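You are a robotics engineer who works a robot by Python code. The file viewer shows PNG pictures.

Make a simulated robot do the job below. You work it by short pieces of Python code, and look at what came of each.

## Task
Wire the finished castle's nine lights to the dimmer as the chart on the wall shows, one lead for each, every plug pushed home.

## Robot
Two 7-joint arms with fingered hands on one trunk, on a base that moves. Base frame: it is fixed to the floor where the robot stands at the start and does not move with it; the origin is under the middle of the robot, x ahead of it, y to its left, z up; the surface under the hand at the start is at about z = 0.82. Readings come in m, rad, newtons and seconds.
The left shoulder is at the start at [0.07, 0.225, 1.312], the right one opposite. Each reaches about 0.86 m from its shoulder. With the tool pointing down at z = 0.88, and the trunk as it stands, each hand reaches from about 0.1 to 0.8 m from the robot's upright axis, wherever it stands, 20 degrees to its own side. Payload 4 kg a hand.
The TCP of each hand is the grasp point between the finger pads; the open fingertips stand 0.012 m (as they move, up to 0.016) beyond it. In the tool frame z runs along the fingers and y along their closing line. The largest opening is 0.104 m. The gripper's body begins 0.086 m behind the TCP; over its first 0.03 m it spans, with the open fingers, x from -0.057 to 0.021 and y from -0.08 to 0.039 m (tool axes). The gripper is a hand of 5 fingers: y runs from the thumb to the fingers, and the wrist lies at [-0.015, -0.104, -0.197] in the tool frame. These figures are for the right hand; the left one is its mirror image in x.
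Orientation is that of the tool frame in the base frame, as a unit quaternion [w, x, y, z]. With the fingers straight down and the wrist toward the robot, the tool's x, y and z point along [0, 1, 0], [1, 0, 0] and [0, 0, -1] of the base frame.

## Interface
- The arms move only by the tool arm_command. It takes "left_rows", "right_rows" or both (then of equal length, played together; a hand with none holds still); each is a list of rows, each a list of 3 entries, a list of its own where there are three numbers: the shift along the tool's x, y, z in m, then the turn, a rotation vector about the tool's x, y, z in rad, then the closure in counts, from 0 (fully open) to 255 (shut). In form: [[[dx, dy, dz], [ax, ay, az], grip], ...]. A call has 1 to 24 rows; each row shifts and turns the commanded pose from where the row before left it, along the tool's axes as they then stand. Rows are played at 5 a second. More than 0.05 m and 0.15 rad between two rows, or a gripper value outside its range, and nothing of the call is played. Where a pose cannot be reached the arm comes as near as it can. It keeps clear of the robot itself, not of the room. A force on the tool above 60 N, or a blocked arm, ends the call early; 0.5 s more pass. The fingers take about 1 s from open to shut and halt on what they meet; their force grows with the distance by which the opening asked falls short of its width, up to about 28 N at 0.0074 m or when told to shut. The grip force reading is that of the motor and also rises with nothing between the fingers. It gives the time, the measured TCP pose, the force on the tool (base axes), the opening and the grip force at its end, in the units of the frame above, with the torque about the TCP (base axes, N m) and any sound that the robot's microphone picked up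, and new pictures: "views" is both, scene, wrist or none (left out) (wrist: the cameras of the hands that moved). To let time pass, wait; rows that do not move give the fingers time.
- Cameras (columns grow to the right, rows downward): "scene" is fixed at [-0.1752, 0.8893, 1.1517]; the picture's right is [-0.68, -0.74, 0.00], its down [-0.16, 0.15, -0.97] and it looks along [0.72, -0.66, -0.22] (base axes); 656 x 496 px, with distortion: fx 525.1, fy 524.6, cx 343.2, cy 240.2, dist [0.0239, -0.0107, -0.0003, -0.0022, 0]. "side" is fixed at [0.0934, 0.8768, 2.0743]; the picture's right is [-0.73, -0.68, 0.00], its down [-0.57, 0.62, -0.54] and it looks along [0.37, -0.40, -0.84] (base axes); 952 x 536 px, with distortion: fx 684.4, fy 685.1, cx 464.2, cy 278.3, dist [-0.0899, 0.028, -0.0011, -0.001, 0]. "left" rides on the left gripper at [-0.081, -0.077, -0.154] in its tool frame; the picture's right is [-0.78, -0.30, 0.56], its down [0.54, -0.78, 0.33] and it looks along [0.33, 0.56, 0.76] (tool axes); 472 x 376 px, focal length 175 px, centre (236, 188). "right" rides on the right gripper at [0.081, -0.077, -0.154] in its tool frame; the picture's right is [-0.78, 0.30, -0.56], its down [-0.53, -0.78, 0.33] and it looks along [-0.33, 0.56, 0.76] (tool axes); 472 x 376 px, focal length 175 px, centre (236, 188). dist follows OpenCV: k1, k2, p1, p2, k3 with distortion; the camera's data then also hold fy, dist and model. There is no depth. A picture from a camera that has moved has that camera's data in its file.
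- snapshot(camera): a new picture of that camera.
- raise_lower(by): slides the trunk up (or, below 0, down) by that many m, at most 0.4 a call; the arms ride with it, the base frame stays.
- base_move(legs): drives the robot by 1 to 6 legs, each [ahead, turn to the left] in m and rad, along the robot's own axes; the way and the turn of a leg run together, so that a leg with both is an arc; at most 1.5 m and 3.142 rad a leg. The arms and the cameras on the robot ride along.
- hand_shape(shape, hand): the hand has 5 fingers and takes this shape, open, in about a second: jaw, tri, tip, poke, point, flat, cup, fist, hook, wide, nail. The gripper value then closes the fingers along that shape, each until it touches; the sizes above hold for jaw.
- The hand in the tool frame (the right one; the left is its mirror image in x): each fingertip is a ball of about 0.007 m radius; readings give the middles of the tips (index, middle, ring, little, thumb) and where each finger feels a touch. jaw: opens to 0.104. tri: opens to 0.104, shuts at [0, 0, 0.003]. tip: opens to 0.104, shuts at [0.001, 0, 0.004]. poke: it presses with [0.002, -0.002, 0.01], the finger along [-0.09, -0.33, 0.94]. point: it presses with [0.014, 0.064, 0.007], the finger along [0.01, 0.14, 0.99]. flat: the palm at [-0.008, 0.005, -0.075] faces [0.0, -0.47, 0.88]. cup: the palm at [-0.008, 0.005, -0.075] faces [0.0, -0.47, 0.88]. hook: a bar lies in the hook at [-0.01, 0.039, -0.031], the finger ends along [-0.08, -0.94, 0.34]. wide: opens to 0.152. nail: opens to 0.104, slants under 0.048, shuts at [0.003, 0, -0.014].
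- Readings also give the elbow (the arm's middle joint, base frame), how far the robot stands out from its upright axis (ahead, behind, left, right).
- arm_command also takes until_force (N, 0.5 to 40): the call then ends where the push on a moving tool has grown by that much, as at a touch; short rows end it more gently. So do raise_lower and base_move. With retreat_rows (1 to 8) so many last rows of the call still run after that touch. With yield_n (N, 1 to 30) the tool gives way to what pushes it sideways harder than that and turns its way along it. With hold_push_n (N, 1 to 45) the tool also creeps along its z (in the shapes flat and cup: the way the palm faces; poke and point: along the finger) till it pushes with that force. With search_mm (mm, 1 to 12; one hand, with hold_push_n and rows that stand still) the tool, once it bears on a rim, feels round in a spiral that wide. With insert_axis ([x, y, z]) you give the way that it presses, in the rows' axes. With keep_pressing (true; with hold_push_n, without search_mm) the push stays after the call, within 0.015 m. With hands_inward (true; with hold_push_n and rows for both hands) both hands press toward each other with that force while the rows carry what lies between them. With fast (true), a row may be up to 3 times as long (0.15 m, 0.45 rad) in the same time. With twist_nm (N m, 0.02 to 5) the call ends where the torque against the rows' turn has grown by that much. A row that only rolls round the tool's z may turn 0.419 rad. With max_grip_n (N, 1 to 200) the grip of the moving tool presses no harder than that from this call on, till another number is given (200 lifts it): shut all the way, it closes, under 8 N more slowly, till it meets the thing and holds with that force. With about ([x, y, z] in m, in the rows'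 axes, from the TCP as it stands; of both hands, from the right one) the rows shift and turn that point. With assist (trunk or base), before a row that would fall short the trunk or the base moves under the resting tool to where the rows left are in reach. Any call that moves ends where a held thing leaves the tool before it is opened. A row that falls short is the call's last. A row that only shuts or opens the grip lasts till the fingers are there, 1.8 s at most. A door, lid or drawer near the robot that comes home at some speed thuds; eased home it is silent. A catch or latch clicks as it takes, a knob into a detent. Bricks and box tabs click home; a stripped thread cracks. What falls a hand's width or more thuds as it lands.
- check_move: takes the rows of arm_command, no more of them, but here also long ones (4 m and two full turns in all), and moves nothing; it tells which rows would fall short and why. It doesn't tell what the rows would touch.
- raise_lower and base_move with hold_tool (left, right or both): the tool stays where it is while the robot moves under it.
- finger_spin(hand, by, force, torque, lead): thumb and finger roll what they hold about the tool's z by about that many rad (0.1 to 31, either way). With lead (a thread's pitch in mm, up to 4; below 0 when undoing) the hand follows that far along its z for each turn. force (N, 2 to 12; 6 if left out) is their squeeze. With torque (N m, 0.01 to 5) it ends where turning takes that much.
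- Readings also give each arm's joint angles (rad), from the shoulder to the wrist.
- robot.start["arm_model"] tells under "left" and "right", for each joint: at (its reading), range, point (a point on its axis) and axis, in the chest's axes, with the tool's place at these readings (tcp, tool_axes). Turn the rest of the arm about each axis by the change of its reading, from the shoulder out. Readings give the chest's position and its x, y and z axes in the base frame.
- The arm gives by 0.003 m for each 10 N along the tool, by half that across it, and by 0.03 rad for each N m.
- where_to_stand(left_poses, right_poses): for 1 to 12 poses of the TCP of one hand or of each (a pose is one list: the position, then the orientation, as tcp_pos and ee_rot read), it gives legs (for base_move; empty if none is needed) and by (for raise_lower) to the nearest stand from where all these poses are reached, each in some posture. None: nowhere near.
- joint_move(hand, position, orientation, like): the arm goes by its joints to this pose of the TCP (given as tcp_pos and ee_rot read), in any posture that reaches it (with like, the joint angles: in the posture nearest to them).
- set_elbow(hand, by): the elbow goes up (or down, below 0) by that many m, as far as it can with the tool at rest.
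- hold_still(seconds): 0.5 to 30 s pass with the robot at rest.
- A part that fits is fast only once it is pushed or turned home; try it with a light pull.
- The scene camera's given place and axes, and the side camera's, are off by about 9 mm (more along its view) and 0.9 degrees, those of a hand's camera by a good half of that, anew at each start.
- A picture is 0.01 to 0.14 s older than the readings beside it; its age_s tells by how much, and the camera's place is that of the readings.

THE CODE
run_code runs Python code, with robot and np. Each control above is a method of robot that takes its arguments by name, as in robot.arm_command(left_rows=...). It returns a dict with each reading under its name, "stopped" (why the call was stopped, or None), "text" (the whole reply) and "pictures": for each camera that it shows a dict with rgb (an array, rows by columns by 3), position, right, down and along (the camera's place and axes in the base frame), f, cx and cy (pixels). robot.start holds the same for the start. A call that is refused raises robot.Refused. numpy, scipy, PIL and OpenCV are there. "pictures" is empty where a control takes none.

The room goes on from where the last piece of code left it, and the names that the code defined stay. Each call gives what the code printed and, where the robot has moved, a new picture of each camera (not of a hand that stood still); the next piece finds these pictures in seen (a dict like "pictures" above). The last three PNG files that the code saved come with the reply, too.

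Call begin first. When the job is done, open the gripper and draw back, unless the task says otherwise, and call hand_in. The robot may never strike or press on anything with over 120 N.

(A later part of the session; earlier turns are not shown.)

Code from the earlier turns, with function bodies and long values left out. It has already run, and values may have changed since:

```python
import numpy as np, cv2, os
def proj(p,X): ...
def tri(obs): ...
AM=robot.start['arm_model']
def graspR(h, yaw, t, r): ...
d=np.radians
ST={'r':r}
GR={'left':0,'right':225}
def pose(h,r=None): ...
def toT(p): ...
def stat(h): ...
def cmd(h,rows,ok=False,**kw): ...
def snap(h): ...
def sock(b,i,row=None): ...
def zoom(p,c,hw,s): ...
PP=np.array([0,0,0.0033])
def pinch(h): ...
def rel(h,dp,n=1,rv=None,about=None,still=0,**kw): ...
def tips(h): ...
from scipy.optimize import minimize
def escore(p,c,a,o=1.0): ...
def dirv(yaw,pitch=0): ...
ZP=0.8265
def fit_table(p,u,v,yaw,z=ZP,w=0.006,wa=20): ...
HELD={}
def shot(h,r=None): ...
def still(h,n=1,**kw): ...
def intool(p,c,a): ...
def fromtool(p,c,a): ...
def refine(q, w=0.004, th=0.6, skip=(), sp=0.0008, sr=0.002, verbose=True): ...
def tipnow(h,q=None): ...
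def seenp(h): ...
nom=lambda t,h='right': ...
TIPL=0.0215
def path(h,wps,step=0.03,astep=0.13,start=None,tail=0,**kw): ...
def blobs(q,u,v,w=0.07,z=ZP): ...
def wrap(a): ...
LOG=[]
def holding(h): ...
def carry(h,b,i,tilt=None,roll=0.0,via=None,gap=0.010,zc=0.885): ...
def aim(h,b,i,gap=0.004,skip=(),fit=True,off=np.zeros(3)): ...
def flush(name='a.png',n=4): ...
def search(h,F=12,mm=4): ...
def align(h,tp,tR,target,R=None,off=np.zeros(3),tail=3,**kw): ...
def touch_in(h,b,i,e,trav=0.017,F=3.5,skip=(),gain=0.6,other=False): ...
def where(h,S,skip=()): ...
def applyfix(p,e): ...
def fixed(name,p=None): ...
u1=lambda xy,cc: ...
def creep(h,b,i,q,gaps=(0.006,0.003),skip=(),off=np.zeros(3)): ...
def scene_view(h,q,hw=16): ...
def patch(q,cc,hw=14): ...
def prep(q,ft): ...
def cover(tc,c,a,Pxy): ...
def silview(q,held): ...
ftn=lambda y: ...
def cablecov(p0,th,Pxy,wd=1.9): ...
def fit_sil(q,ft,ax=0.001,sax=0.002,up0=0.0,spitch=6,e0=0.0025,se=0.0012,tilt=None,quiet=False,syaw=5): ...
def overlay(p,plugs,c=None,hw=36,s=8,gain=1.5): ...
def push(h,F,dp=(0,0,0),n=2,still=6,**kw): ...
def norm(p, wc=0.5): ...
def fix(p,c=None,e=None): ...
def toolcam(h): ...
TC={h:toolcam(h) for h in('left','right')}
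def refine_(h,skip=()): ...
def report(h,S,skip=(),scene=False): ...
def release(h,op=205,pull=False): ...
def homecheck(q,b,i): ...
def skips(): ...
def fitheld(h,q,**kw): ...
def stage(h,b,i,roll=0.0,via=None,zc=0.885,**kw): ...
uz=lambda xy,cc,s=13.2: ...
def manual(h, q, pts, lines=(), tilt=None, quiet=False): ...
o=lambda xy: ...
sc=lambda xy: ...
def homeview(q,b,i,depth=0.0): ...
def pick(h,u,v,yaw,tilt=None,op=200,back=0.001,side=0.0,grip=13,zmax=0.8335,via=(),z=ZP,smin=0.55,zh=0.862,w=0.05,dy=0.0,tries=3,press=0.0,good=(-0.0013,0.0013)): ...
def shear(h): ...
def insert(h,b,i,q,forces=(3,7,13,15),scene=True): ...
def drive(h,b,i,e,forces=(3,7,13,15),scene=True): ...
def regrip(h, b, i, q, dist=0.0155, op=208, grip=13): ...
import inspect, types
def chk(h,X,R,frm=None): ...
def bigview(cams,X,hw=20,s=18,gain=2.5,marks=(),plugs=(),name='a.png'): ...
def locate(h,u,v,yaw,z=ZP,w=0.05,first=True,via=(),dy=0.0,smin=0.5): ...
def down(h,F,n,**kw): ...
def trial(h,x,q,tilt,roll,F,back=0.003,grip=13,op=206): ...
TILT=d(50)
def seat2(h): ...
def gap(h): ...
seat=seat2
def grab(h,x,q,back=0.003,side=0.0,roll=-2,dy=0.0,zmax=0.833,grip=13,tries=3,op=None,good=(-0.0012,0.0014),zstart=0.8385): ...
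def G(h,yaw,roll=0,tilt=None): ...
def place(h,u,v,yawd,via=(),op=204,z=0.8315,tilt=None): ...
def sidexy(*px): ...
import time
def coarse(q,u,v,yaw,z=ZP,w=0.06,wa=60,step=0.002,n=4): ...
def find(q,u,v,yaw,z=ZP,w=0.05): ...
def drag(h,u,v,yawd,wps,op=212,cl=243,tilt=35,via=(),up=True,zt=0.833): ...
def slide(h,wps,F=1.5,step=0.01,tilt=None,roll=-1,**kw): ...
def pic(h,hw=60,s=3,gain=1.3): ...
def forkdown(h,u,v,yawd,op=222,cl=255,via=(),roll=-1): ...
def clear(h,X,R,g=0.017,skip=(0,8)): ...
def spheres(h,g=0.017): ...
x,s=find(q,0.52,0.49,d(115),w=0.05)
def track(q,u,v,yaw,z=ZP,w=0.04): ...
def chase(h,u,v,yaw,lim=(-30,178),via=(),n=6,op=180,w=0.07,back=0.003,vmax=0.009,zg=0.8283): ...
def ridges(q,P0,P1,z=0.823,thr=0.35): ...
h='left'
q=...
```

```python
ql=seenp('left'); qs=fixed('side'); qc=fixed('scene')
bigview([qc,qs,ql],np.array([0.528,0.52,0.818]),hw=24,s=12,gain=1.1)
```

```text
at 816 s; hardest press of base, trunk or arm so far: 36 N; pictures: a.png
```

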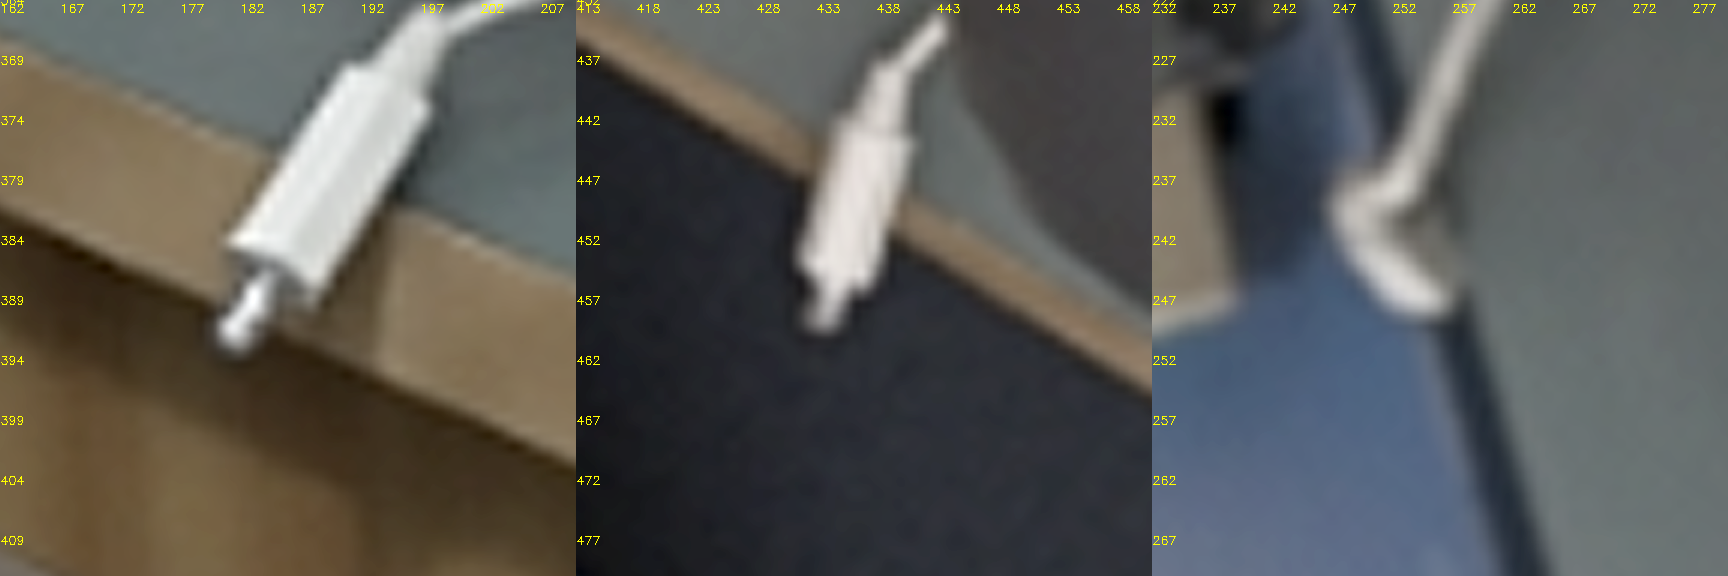

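```python
P0,r0=tri([(qc,(196.7,365.7)),(qs,(438.2,438)),(ql,(251.3,238))]); P1,r1=tri([(qc,(180.3,392)),(qs,(432.5,458.5))]); print(P0,r0,P1,r1,np.linalg.norm(P1-P0))
Pr,r0=tri([(qc,(193.2,371)),(qs,(436.8,443))]); Pf,r1=tri([(qc,(183.8,386.5)),(qs,(433.8,455))]); print(Pr,r0,Pf,r1)
a=(P1-P0)/np.linalg.norm(P1-P0); print(np.degrees([np.arctan2(a[1],a[0]),np.arcsin(a[2])]), 0.5*(P0+P1))
def dir3(yaw,pit): return np.array([np.cos(yaw)*np.cos(pit),np.sin(yaw)*np.cos(pit),np.sin(pit)])
def fit3(cams,c,yaw,pit,sp=0.003,sa=10,n=120):
    rng=np.random.default_rng(0); sc=np.array([sp,sp,sp,d(sa),d(sa)]); x0=np.r_[c,yaw,pit]
    f=lambda x,o=1.0: -np.mean([escore(p,(x0+x*sc)[:3],dir3(*(x0+x*sc)[3:]),o) for p in cams])+0.012*(x@x)
    X=np.r_[np.zeros((1,5)),rng.normal(size=(n,5))*0.8]; s0=[f(x,1.6) for x in X]; best=[]
    for i in np.argsort(s0)[:2]:
        s=minimize(f,X[i],method='Nelder-Mead',options=dict(initial_simplex=X[i]+np.r_[np.zeros((1,5)),np.eye(5)*0.4],xatol=0.05,fatol=1e-3,maxfev=140)); best.append((s.fun,s.x))
    fv,x=min(best,key=lambda b:b[0]); return x0+x*sc,-fv
t0=time.time(); x,s=fit3([qc,qs,ql],0.5*(P0+P1),np.arctan2(a[1],a[0]),np.arcsin(a[2])); print(x[:3],np.degrees(x[3:]),s,time.time()-t0)
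for cam in (qc,qs,ql): LOG.append(overlay(cam,[(x[:3],dir3(*x[3:]))],hw=22,s=8))
flush(); XA=x
```

```text
[0.5398 0.4926 0.8327] [array([-0.1,  1.3]), array([1.1, 0.1]), array([-1.6, -1.2])] [0.5321 0.5273 0.8141] [array([-0.8,  0.3]), array([ 0.5, -0.2])] 0.0401019103628506
[0.5381 0.5015 0.8307] [array([-1.1,  0.3]), array([ 0.7, -0.3])] [0.5326 0.5213 0.8189] [array([-1. ,  0.3]), array([ 0.6, -0.2])]
[102.5916 -27.7026] [0.5359 0.51   0.8234]
[0.5341 0.5112 0.8235] [105.1451 -26.5109] 0.7990214030141328 0.5937564373016357
at 816 s; hardest press of base, trunk or arm so far: 36 N; pictures: a.png
```

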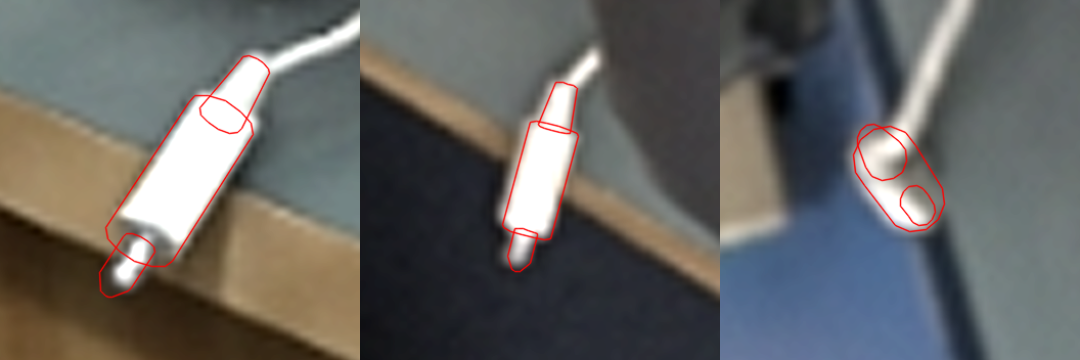

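```python
_cmd0=cmd
def cmd(h,rows,ok=False,**kw):
    r=_cmd0(h,rows,ok=ok,**kw)
    for ln in r['text'].split('\n'):
        if 'short' in ln: print('  !!',ln[:260])
    return r
h='left'
try:
    path('right',[((0.50,0.0,0.95),G('right',0,0,35))])
    GR[h]=204
    path(h,[((0.536,0.505,0.853),G(h,105,0,35))],tail=2,views='wrist'); q=fix(shot(h))
    qc=fixed('scene',toT(robot.snapshot(camera='scene')['pictures']['scene']))
    x,s=fit3([q,qc],XA[:3],XA[3],XA[4],sp=0.002,sa=6,n=80); print(x[:3],np.degrees(x[3:]),s); LOG.append(overlay(q,[(x[:3],dir3(*x[3:]))],hw=30,s=6))
    if s>0.55 and grab(h,np.r_[x[:2],x[3]],q,back=0.0055,tries=1):
        X=pinch(h); path(h,[(X+[0,-0.004,0.014],None,0.007),((0.52,0.45,0.85),G(h,90,-2)),((0.49,0.41,0.842),G(h,75,-2))],views='wrist'); tips(h); pic(h,25,7)
        path(h,[((0.49,0.41,0.823),None,0.003)],until_force=2.5,ok=True,views='wrist'); print(pinch(h)); tips(h); pic(h,25,7); print(seat(h))
finally: flush()
```

```text
[0.5331 0.512  0.8239] [104.1599 -28.1263] 0.7839246924728684
STOPPED left stopped in row 5 (left hand): the force on the tool changed by as much as was asked; the commanded pose now lies on the row's line, as far along as the tool got
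  touch [0.5343 0.5061 0.8261]
  tips [ 0.0001  0.0187  0.0038  0.0006 -0.018   0.0027] w 0.0187 gf 0.0 touch [None, None, None, None, [-0.004, -0.0184, 0.0076]] F [-0.3 -0.5  2. ]
  tips [-0.0011  0.0076  0.0041  0.0012 -0.0141  0.0034] w 0.0083 gf 5.8 touch [[-0.0007, 0.0042, 0.0038], None, None, None, [-0.0002, -0.0089, 0.0036]] F [-0.4 -0.2  0.6]
  seat 0.4 gap 21.7
  tips [-0.0011  0.0076  0.0041  0.0012 -0.0141  0.0034] w 0.0083 gf 6.3 touch [[-0.0014, 0.0042, 0.0039], None, None, None, [-0.0005, -0.0081, 0.0034]] F [-0.7  0.6 -0.6]
STOPPED left stopped in row 6 (left hand): the force on the tool changed by as much as was asked; the commanded pose now lies on the row's line, as far along as the tool got
[0.4909 0.4078 0.8317]
  tips [-0.0011  0.0076  0.0041  0.0012 -0.0141  0.0034] w 0.0062 gf 6.0 touch [[-0.0007, 0.0043, 0.0039], None, None, None, [-0.0002, -0.0079, 0.0031]] F [-0.1  0.   1.6]
0.00022232531913785394
at 840 s; hardest press of base, trunk or arm so far: 36 N; pictures: scene, right, left, side, a.png
```

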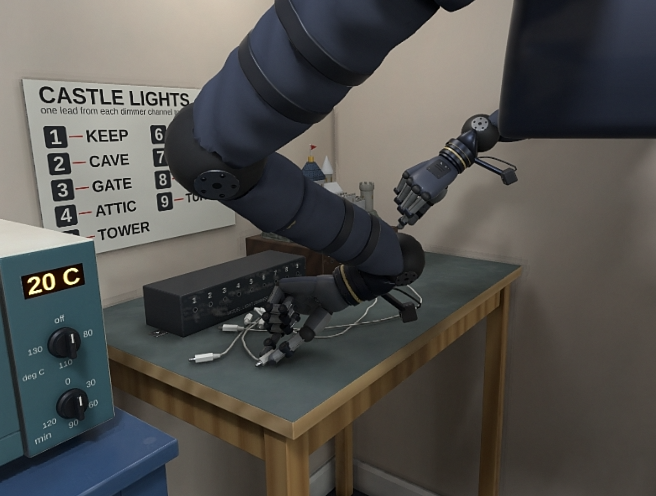

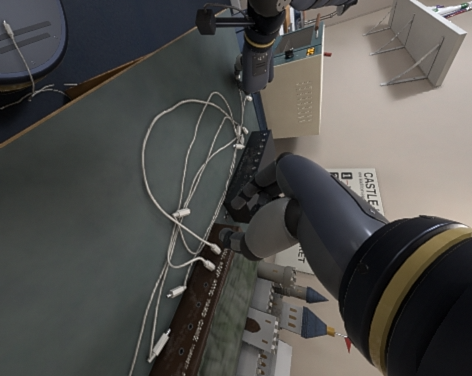

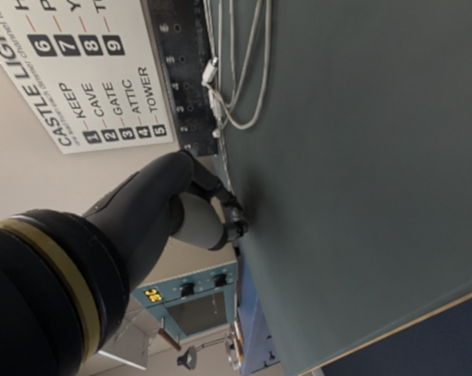

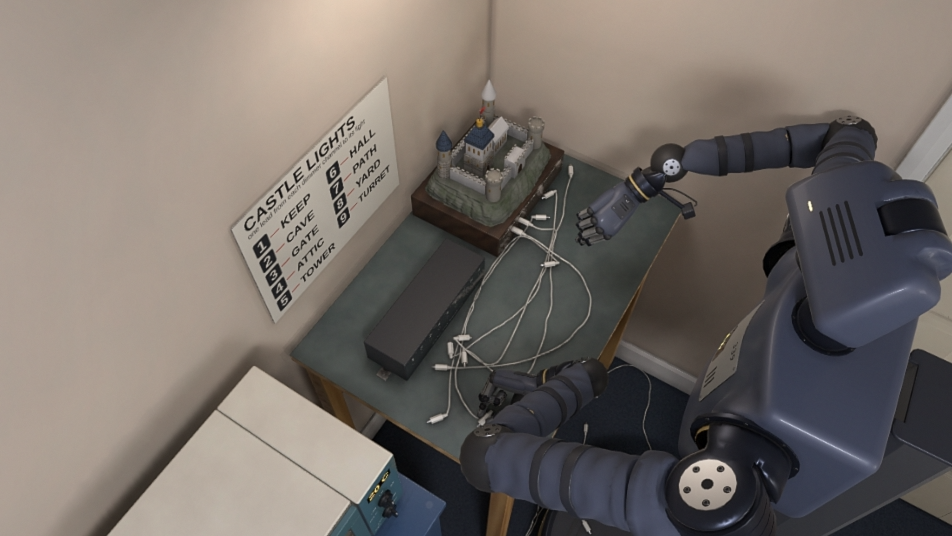

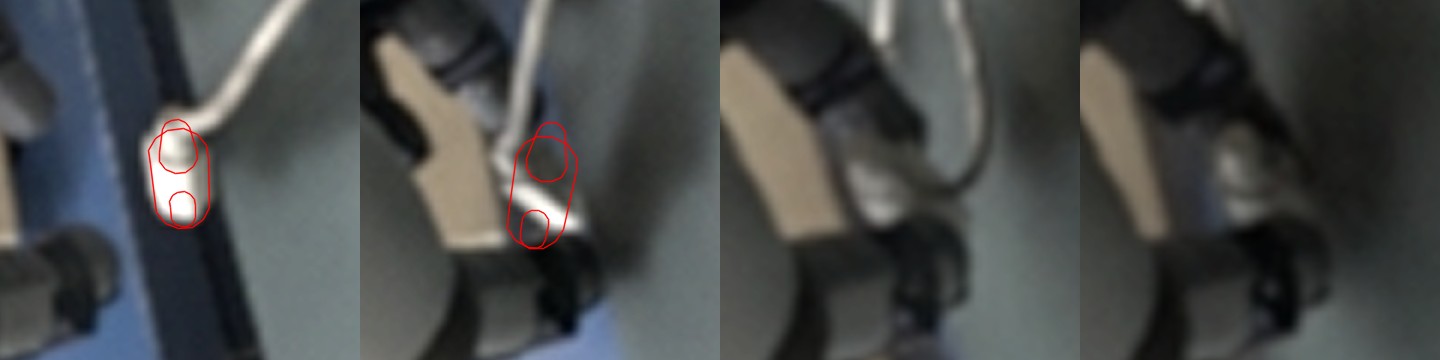

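```python
h='left'
try:
    rel(h,(0,0,-0.0035),n=3,still=1,ok=True,views='wrist'); print(pinch(h)); tips(h); pic(h,25,7); e=seat(h); print(e)
    q=stage(h,'D',8,via=[((0.45,0.33,0.88),G(h,45)),((0.47,0.23,0.885),G(h,20)),((0.55,0.185,0.88),G(h,5))],ax=0.004,sax=0.002,spitch=4,e0=1.4*e,se=0.0009)
    if q is not None: qc=scene_view(h,q)
finally: flush()
if q is not None: bigview([qc,q],sock('D',8)-[0.018,0,0],marks=[sock('D',i) for i in (6,7,8,9)],plugs=[fromtool(q,*HELD[h])],name='b.png')
```

```text
[0.4902 0.4088 0.8284]
  tips [-0.0017  0.0069  0.0038  0.0012 -0.0141  0.0034] w 0.0084 gf 13.0 touch [[-0.0009, 0.0045, 0.004], None, None, None, [0.0008, -0.0093, 0.003]] F [-1.2 -0.8  3.4]
-0.00021748764959244942
  tips [-0.0002  0.0078  0.0044 -0.0002 -0.0137  0.0031] w 0.0054 gf 6.1 touch [[-0.0012, 0.0041, 0.0034], None, None, None, [0.0004, -0.0078, 0.0043]] F [-0.8 -0.6 -1.3]
rings [('D', 4), ('D', 5), ('D', 6)] shift mm [ 0.2 -0.7 -0.1] res 0.21
  sil: ax 0.3 e -0.5 yaw -13.2 noseup -15.7 score 150 fg/bg [30. 20.]
t 851.6 tip-sock [-14.3   8.6  -4.1]
rings [('D', 5), ('D', 6)] shift mm [ 0.1 -0.9  0.2] res 0.14
  sil: ax -1.3 e -1.2 yaw -5.4 noseup -17.0 score 126 fg/bg [46. 31.]
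t 854.3 tip-sock [-4.1 -4.3  1.9] axis [ 0.99  -0.141 -0.028]
  tips [-0.0002  0.0078  0.0044  0.0035 -0.0131  0.0019] w 0.0071 gf 5.5 touch [[0.0005, 0.0035, 0.0038], None, None, None, [0.0021, -0.0078, 0.0022]] F [ 0.  -0.3  0.3]
at 856 s; hardest press of base, trunk or arm so far: 36 N; pictures: scene, left, side, a.png, b.png
```

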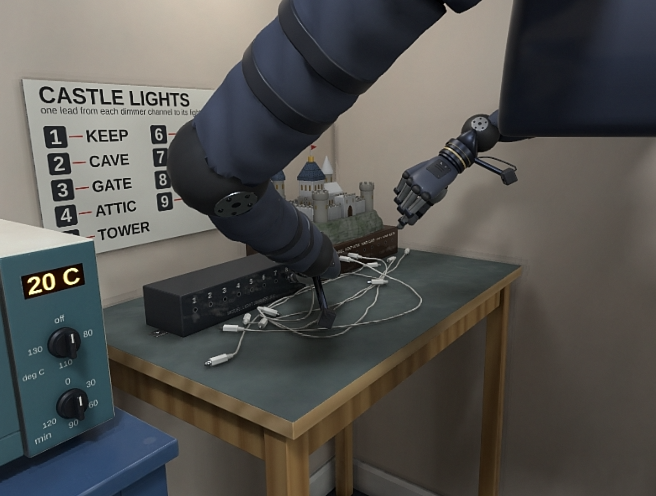

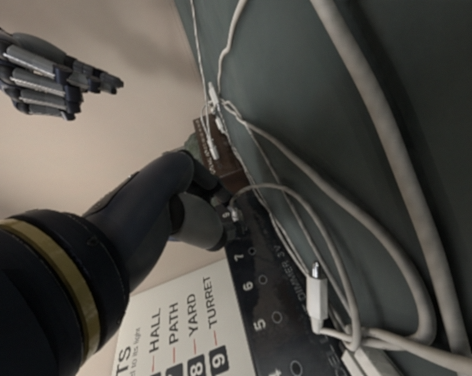

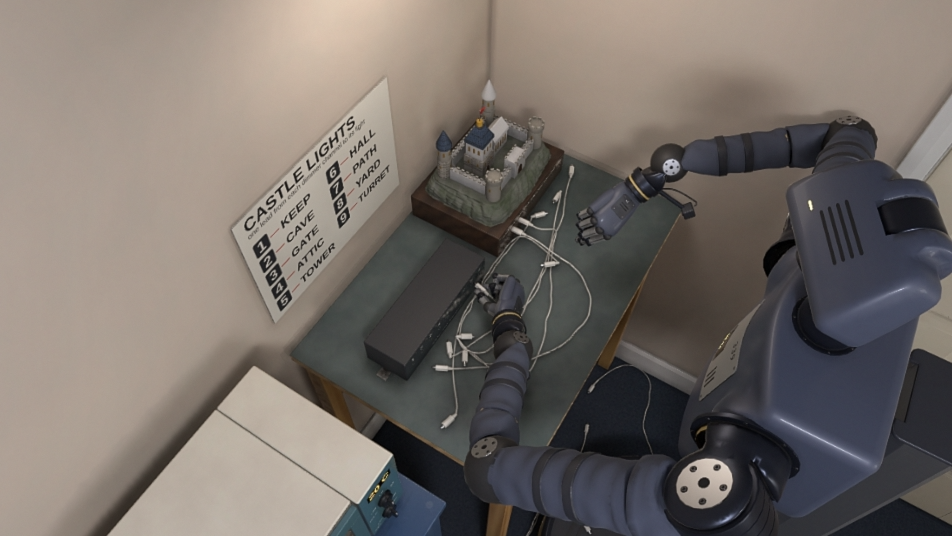

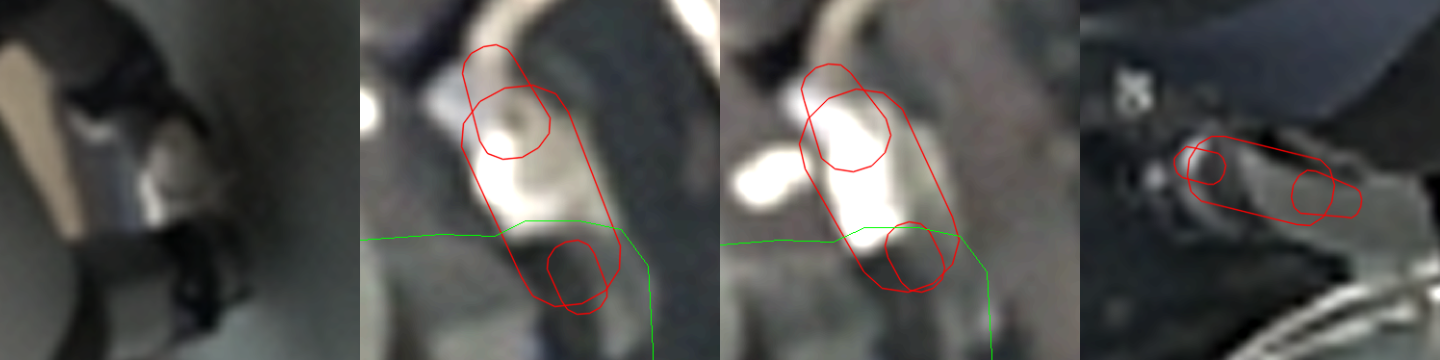

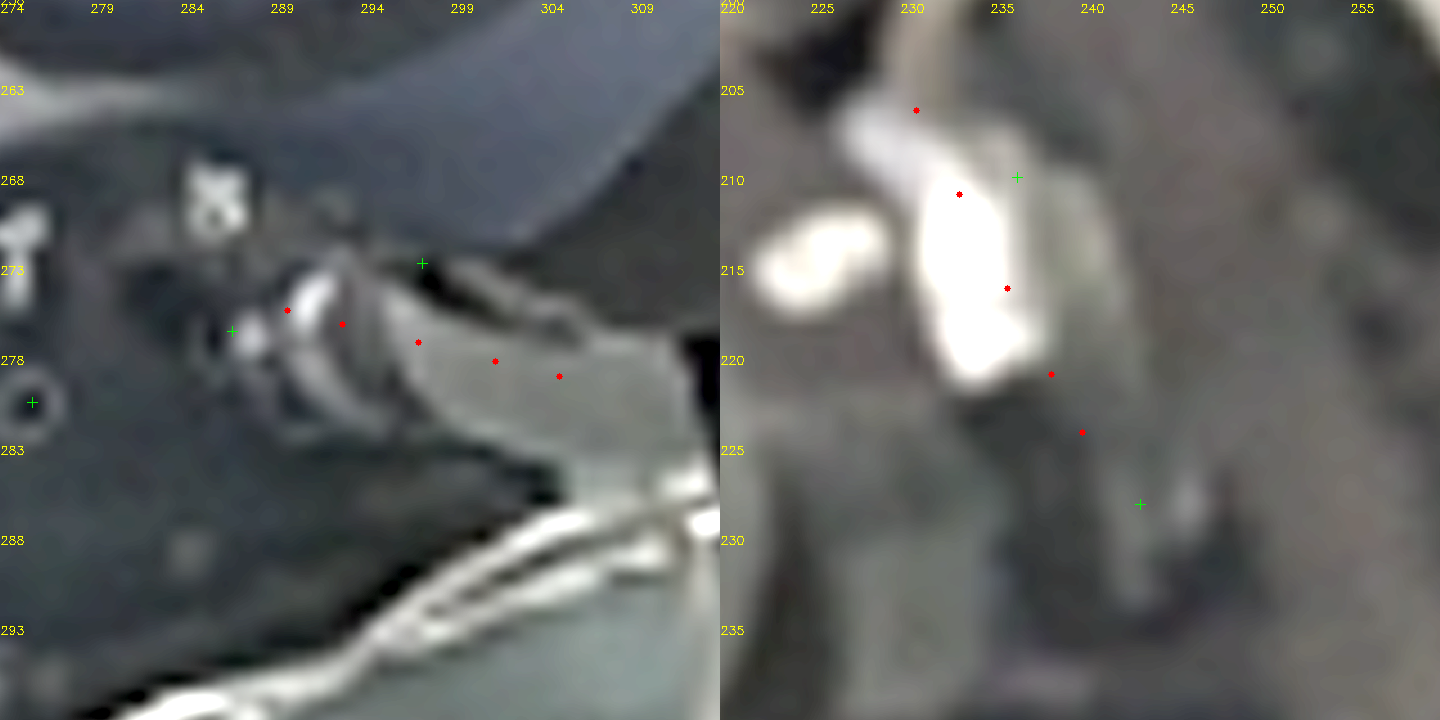

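```python
ql=refine(seenp('left'),skip=skips()+[('D',8)],sp=0.0006,sr=0.001); qs=fixed('side'); qc=fixed('scene')
bigview([qc,qs,ql],sock('D',8)-[0.02,0,0],hw=20,s=14,gain=1.6,marks=[sock('D',i) for i in (7,8,9)]+[pinch('left')],plugs=[fromtool(ql,*HELD['left'])])
p,R=pose('left'); print(np.round(R,3),pinch('left')); tips('left')
```

```text
rings [('D', 5), ('D', 6)] shift mm [-0.1 -0.7 -0.1] res 0.14
[[ 0.403 -0.234  0.885]
 [-0.124 -0.972 -0.2  ]
 [ 0.907 -0.029 -0.421]] [0.6354 0.1786 0.8613]
  tips [-0.0002  0.0078  0.0044  0.0035 -0.0131  0.0019] w 0.0071 gf 5.5 touch [[0.0005, 0.0035, 0.0038], None, None, None, [0.0021, -0.0078, 0.0022]] F [ 0.  -0.3  0.3]
at 856 s; hardest press of base, trunk or arm so far: 36 N; pictures: a.png
```

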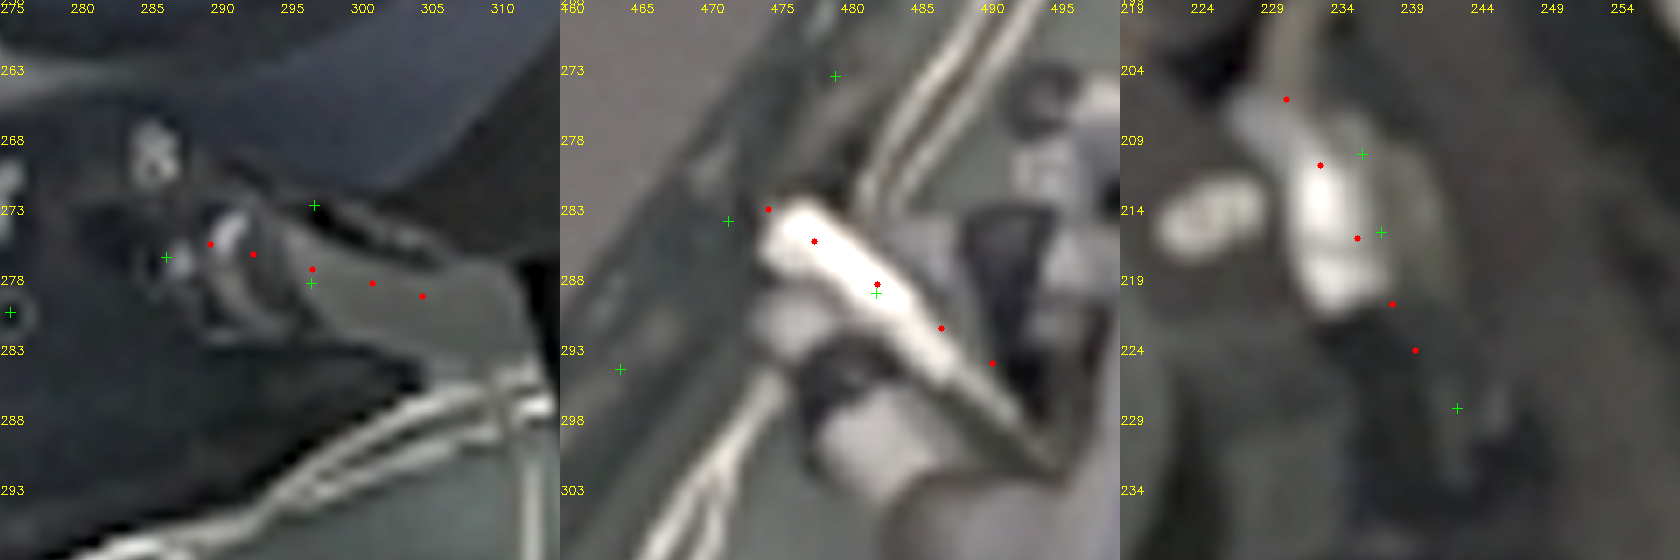

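```python
h='left'; S=sock('D',8)
c,a=fromtool(ql,*HELD[h]); HELD[h]=intool(ql,c+a*0.006,a)
c,a=manual(h,ql,[(qs,(486.8,293.8),-0.0223,0.8),(qs,(483.3,290.3),-0.0123,0.8),(qs,(475.3,284.6),0.0123,0.8),(qc,(286.8,276.6),TIPL-0.001,0.6),(ql,(228,207.3),-0.0223,0.6),(ql,(234,212.5),-0.0123,1.0)],lines=[(ql,(230.5,217)),(ql,(241.7,215))])
print(np.round((tipnow(h,ql)-S)*1000,1))
for cam in (qc,qs,ql): LOG.append(overlay(cam,[(c,a)],hw=16,s=11,gain=1.6))
flush()
```

```text
manual: c-pinch [4.5 1.9 1.4] yaw/pitch [ 0.  -8.7] res [ 3.4 -2.7  2.7 -0.5  0.4  1.3  0.8  1.1  3.2  1.3 -0.3  0.6 -0.9  0.7  0.8]
[ 0.5 -0.4 -1.9]
at 856 s; hardest press of base, trunk or arm so far: 36 N; pictures: a.png
```

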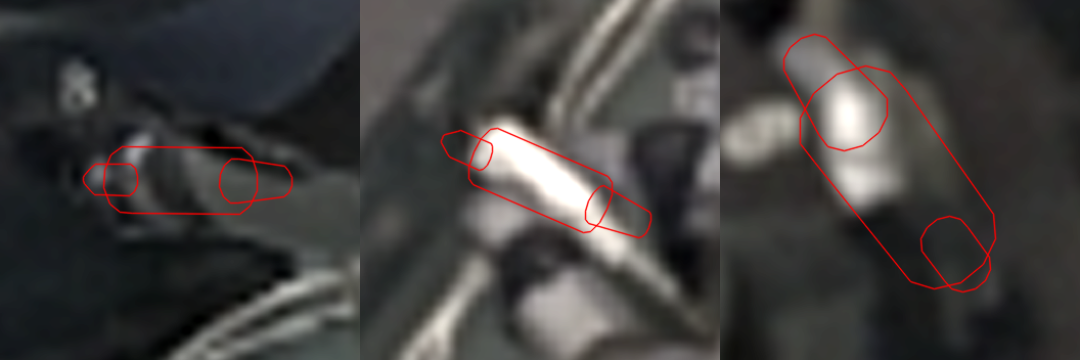

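```python
p,R=ql['tp'],ql['tR']; Pn=p+R@PP; HELD[h]=intool(ql,Pn+[0.002,0.002,0.001],dir3(d(-18),d(15)))
c,a=manual(h,ql,[(qs,(486.8,293.8),-0.0223,0.8),(qc,(290.8,273.8),TIPL-0.002,0.8),(ql,(227.8,207.3),TIPL-0.001,0.6),(ql,(234.5,219.5),-0.0223,1.5)],lines=[(qs,(477.5,282.5)),(qs,(474.5,287))])
print(np.round((tipnow(h,ql)-S)*1000,1))
for cam in (qc,qs,ql): LOG.append(overlay(cam,[(c,a)],hw=16,s=11,gain=1.6))
LOG.append(np.clip(zoom(ql,(240,210),30,6)[0]*1.7,0,255).astype(np.uint8))
flush()
```

```text
manual: c-pinch [-17.4   9.4  10.9] yaw/pitch [-23.5 -27. ] res [  8.2   3.8   8.1   4.7  14.8  15.  -14.9  -3.3  -3.    3.3   1.3]
[-25.1  -0.6   1.1]
at 856 s; hardest press of base, trunk or arm so far: 36 N; pictures: a.png
```

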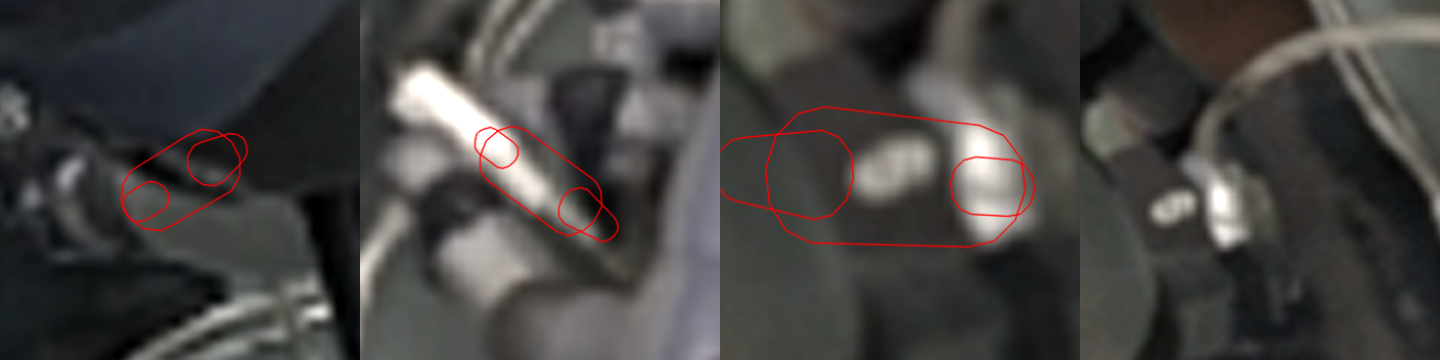

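```python
def level(h,u,v,ztop=0.889,yaw=0,reopen=222,fw=0.0,tilt0=None):
    X=pinch(h); R0=None if tilt0 is None else G(h,yaw,-1,tilt0)
    path(h,[(X+[-0.008,0,0.01],None,0.01),((min(X[0],0.63),v,ztop+0.028),R0,0.015),((u,v,ztop+0.026),R0,0.02)])
    path(h,[((u-0.002,v,ztop+0.002),None,0.003)],until_force=2.5,ok=True,views='wrist'); print('  touch',pinch(h)); tips(h); pic(h,25,7,1.8)
    z=ztop+0.0072; path(h,[((u-0.002,v,min(z,pinch(h)[2])),None,0.002),((u-0.002,v,z),G(h,yaw,-2))],astep=0.08,tail=1,ok=True,views='wrist'); print('  flat',pinch(h)); tips(h); pic(h,25,7,1.8)
    if reopen:
        GR[h]=reopen; still(h,2,ok=True)
        GR[h]=255; rel(h,(fw,0,0),n=1,still=3,max_grip_n=13,ok=True,views='wrist'); tips(h); print('  seat',seat(h),gap(h),pinch(h)); pic(h,25,7,1.8)
h='left'
try: level(h,0.684,0.179,yaw=-8)
finally: flush()
ql=seenp('left')
```

```text
STOPPED left stopped in row 8 (left hand): the force on the tool changed by as much as was asked; the commanded pose now lies on the row's line, as far along as the tool got
  touch [0.6829 0.1785 0.897 ]
  tips [-0.0002  0.0078  0.0044  0.0029 -0.0125  0.0017] w 0.007 gf 7.3 touch [[-0.0011, 0.004, 0.0048], None, None, None, [0.0019, -0.0072, 0.0032]] F [ 0.4 -0.1  1.7]
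  flat [0.6827 0.1792 0.8977]
  tips [-0.0016  0.0079  0.0049  0.0023 -0.0135  0.0035] w 0.0063 gf 12.8 touch [[-0.0019, 0.0051, 0.0064], None, None, None, [0.0026, -0.0078, 0.0035]] F [0.7 0.3 6. ]
  tips [-0.0017  0.0039  0.0038  0.003  -0.0037  0.0019] w 0.0 gf 12.7 touch None F [-0.7  0.5  3.8]
  seat None 0.0076 [0.6813 0.1791 0.8988]
at 873 s; hardest press of base, trunk or arm so far: 36 N; pictures: scene, left, side, a.png
```

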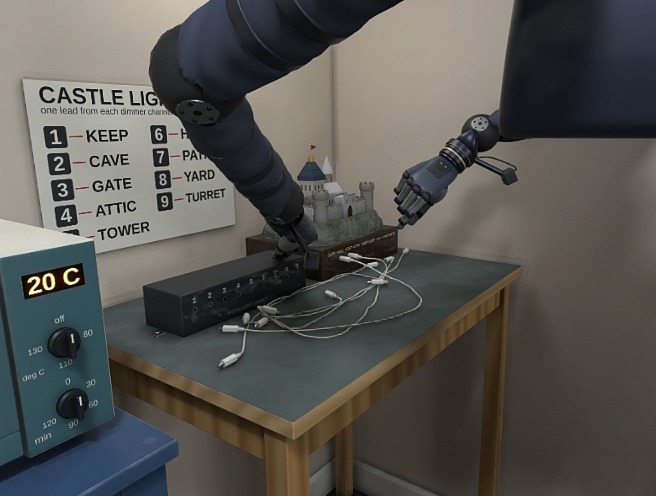

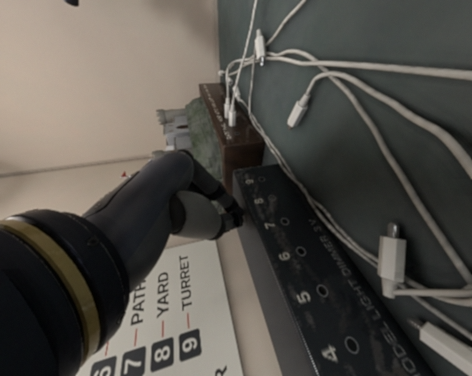

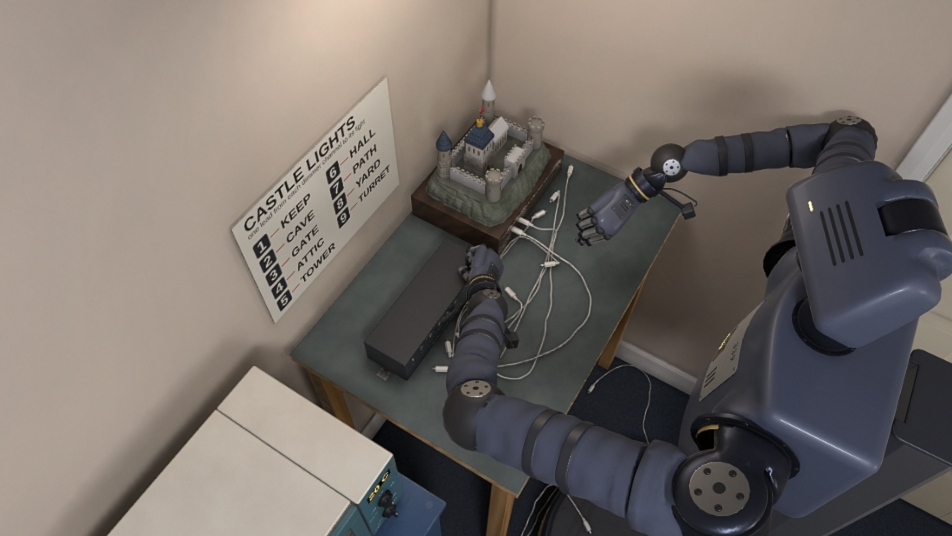

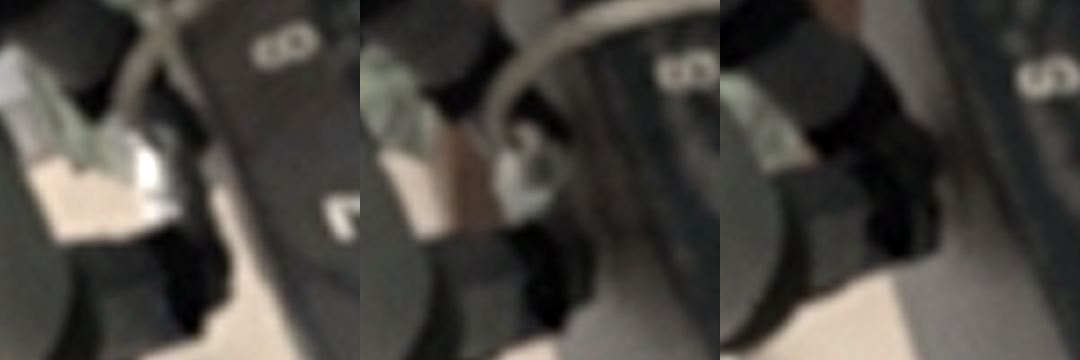

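```python
src=inspect.getsource(fit_sil).replace('0.4*x[5]','0.8*x[5]'); 
def fit_sil(q,ft,ax=0.001,sax=0.002,up0=0.0,spitch=6,e0=0.0025,se=0.0012,tilt=None,quiet=False,syaw=5,yaw0=0.0):
    h=q['h']; tilt=TILT if tilt is None else tilt; prep(q,ft); Pxy,w=q['sil'][:2]; tc=TC[h]; ft=np.array(ft); sgn=1 if h=='left' else -1
    keep=(w!=0)&(np.linalg.norm(Pxy-proj(tc,PP),axis=1)<19); Pxy=Pxy[keep]; w=w[keep]
    mid=np.array([0.5*(ft[0,0]+ft[4,0]),0.5*(ft[0,1]+ft[4,1]),0.0035]); mid[0]*=0.7; mid[1]*=0.85
    def mk(x):
        t=tilt-d(up0+x[4]*spitch); yw=d(yaw0+syaw*x[3])
        a0=np.array([sgn*np.cos(t),0,np.sin(t)]); dn=np.array([-sgn*np.sin(t),0,np.cos(t)])
        a=a0*np.cos(yw)+np.array([0,1,0])*np.sin(yw)
        return mid+a*(ax+sax*x[0])+np.array([0,1,0])*0.0007*x[1]+dn*(e0+se*x[2]),a
    def f(x):
        c,a=mk(x); uv=proj(tc,[c-a*0.0228,c]); dv=uv[0]-uv[1]
        return -(np.maximum(cover(tc,c,a,Pxy),cablecov(uv[0],np.arctan2(dv[1],dv[0])+0.9*x[5],Pxy))@w)+1.2*(x[:5]@x[:5])+0.5*x[5]**2
    rng=np.random.default_rng(0); X=np.r_[np.zeros((1,6)),rng.normal(size=(240,6))*1.1]; sc=[f(x) for x in X]; best=[]
    for i in np.argsort(sc)[:3]:
        s=minimize(f,X[i],method='Nelder-Mead',options=dict(initial_simplex=X[i]+np.r_[np.zeros((1,6)),np.eye(6)*0.6],xatol=0.03,fatol=0.02,maxfev=300)); best.append((s.fun,s.x))
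    fv,x=min(best,key=lambda b:b[0]); c,a=mk(x); ST['fit']=(ax+sax*x[0],e0+se*x[2],yaw0+syaw*x[3],up0+x[4]*spitch,-fv)
    if not quiet: print('  sil: ax %.1f e %.1f yaw %.1f noseup %.1f score %.0f'%((ax+sax*x[0])*1000,(e0+se*x[2])*1000,ST['fit'][2],ST['fit'][3],-fv),'fg/bg',np.round(q['sil'][4]))
    return (c,a),-fv
h='left'; a,b=sidexy((514,298),(506,288)); u,v=0.5*(a+b)[:2]; yaw=np.arctan2(*(b-a)[1::-1]); print(u,v,np.degrees(yaw))
GR[h]=204; q=None
try:
    X=pinch(h)
    x,q0=locate(h,u,v,yaw,via=[(X+[0,0,0.02],None),((0.60,0.17,0.92),G(h,-10,0,38))])
    if x is not None and grab(h,x,q0,back=0.003):
        e=seat(h); pic(h,25,7,1.5)
        q=stage(h,'D',8,ax=0.002,sax=0.0015,spitch=3,e0=1.4*e,se=0.0008)
        if q is not None: qc=scene_view(h,q)
finally: flush()
```

```text
0.5906248655164834 0.1370048093116521 -24.98314558813375
t 880.0 found [0.5927 0.1572] -9.5 0.72
  low [0.5943 0.1553] -11.2 0.73
STOPPED left stopped in row 6 (left hand): the force on the tool changed by as much as was asked; the commanded pose now lies on the row's line, as far along as the tool got
  touch [0.5895 0.1551 0.8283]
  tips [ 0.0001  0.0171  0.0046  0.0006 -0.0187  0.0027] w 0.0178 gf 0.1 touch [None, None, None, None, [-0.002, -0.0223, 0.0131]] F [-0.9  0.3  1.8]
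  tips [-0.0011  0.009   0.0041  0.0007 -0.0118  0.0028] w 0.0063 gf 5.7 touch [[0.0002, 0.0045, 0.0027], None, None, None, [0.0017, -0.0075, 0.0043]] F [-0.8 -0.3  0.1]
  seat -0.8 gap 20.8
Traceback (most recent call last):
  File "code107", line 26, in <module>
    e=seat(h); pic(h,25,7,1.5)
               ~~~^^^^^^^^^^^^
  File "code92", line 10, in pic
    LOG.append((255*np.clip(zoom(shot(h),proj(TC[h],PP),hw,s)[0]/255.*gain,0,1)).astype(np.uint8))
                                 ~~~~^^^
  File "code32", line 4, in shot
    r=r or ST['r']; p=toT(r['pictures'][h]); p['tp'],p['tR']=pose(h,r); p['h']=h; return p
                          ~~~~~~~~~~~~~^^^
KeyError: 'left'
at 890 s; hardest press of base, trunk or arm so far: 36 N; pictures: scene, left, side, a.png
```

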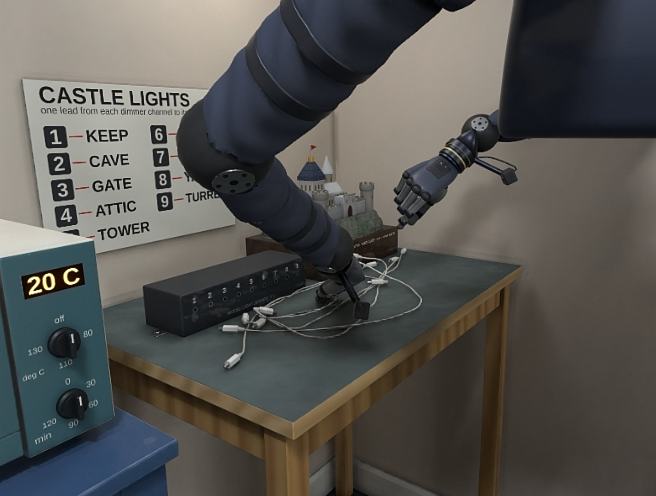

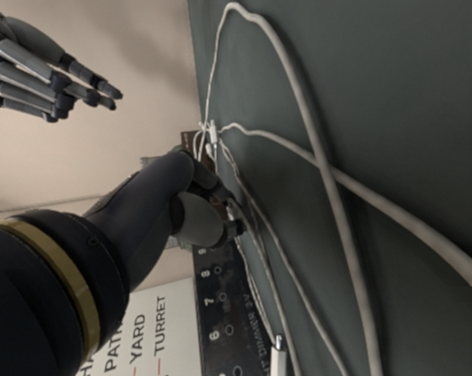

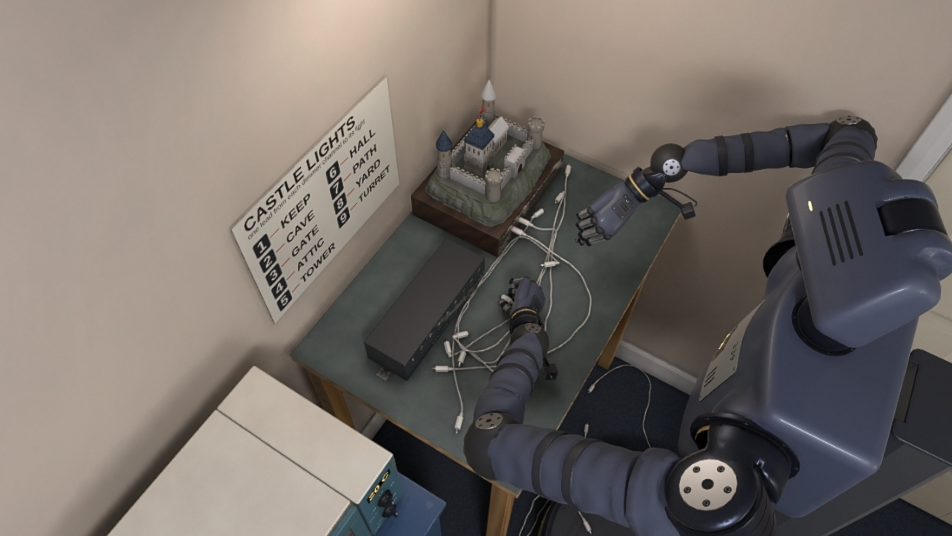

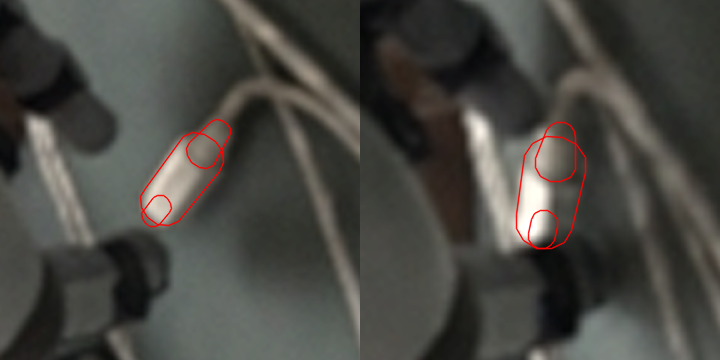

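```python
_shot0=shot
def shot(h,r=None):
    if r is None and h not in ST['r']['pictures']: return snap(h)
    return _shot0(h,r)
h='left'
try:
    e=seat(h)
    q=stage(h,'D',8,ax=0.003,sax=0.0015,spitch=3,e0=1.4*e,se=0.0008)
    if q is not None: qc=scene_view(h,q)
finally: flush()
if q is not None: bigview([qc,q],sock('D',8)-[0.018,0,0],marks=[sock('D',i) for i in (6,7,8,9)],plugs=[fromtool(q,*HELD[h])],name='b.png')
```

```text
tips [-0.0021  0.0102  0.0039 -0.0003 -0.0101  0.0029] w 0.0062 gf 6.1 touch [[0.0002, 0.0053, 0.0033], None, None, None, [0.0014, -0.0053, 0.0016]] F [ 1.   0.  -0.1]
rings [('D', 4), ('D', 5), ('D', 6)] shift mm [ 0.4 -0.8  0.1] res 0.14
  sil: ax -1.1 e -3.6 yaw -15.8 noseup -0.0 score 195 fg/bg [47. 25.]
t 896.5 tip-sock [-11.2   4.5   7.8]
rings [('D', 4), ('D', 5), ('D', 6)] shift mm [-1.   0.2  0.2] res 0.3
  sil: ax -1.7 e -3.0 yaw -14.6 noseup 1.5 score 179 fg/bg [29. 19.]
t 899.1 tip-sock [-6.1 -1.  -0.5] axis [ 1.    -0.024  0.02 ]
  tips [-0.0022  0.0103  0.0041 -0.0003 -0.0101  0.0029] w 0.0066 gf 6.3 touch [[-0.0002, 0.0063, 0.0024], None, None, None, [0.0015, -0.0044, 0.0024]] F [-0.1  0.8  0.7]
at 901 s; hardest press of base, trunk or arm so far: 36 N; pictures: scene, left, side, a.png, b.png
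```

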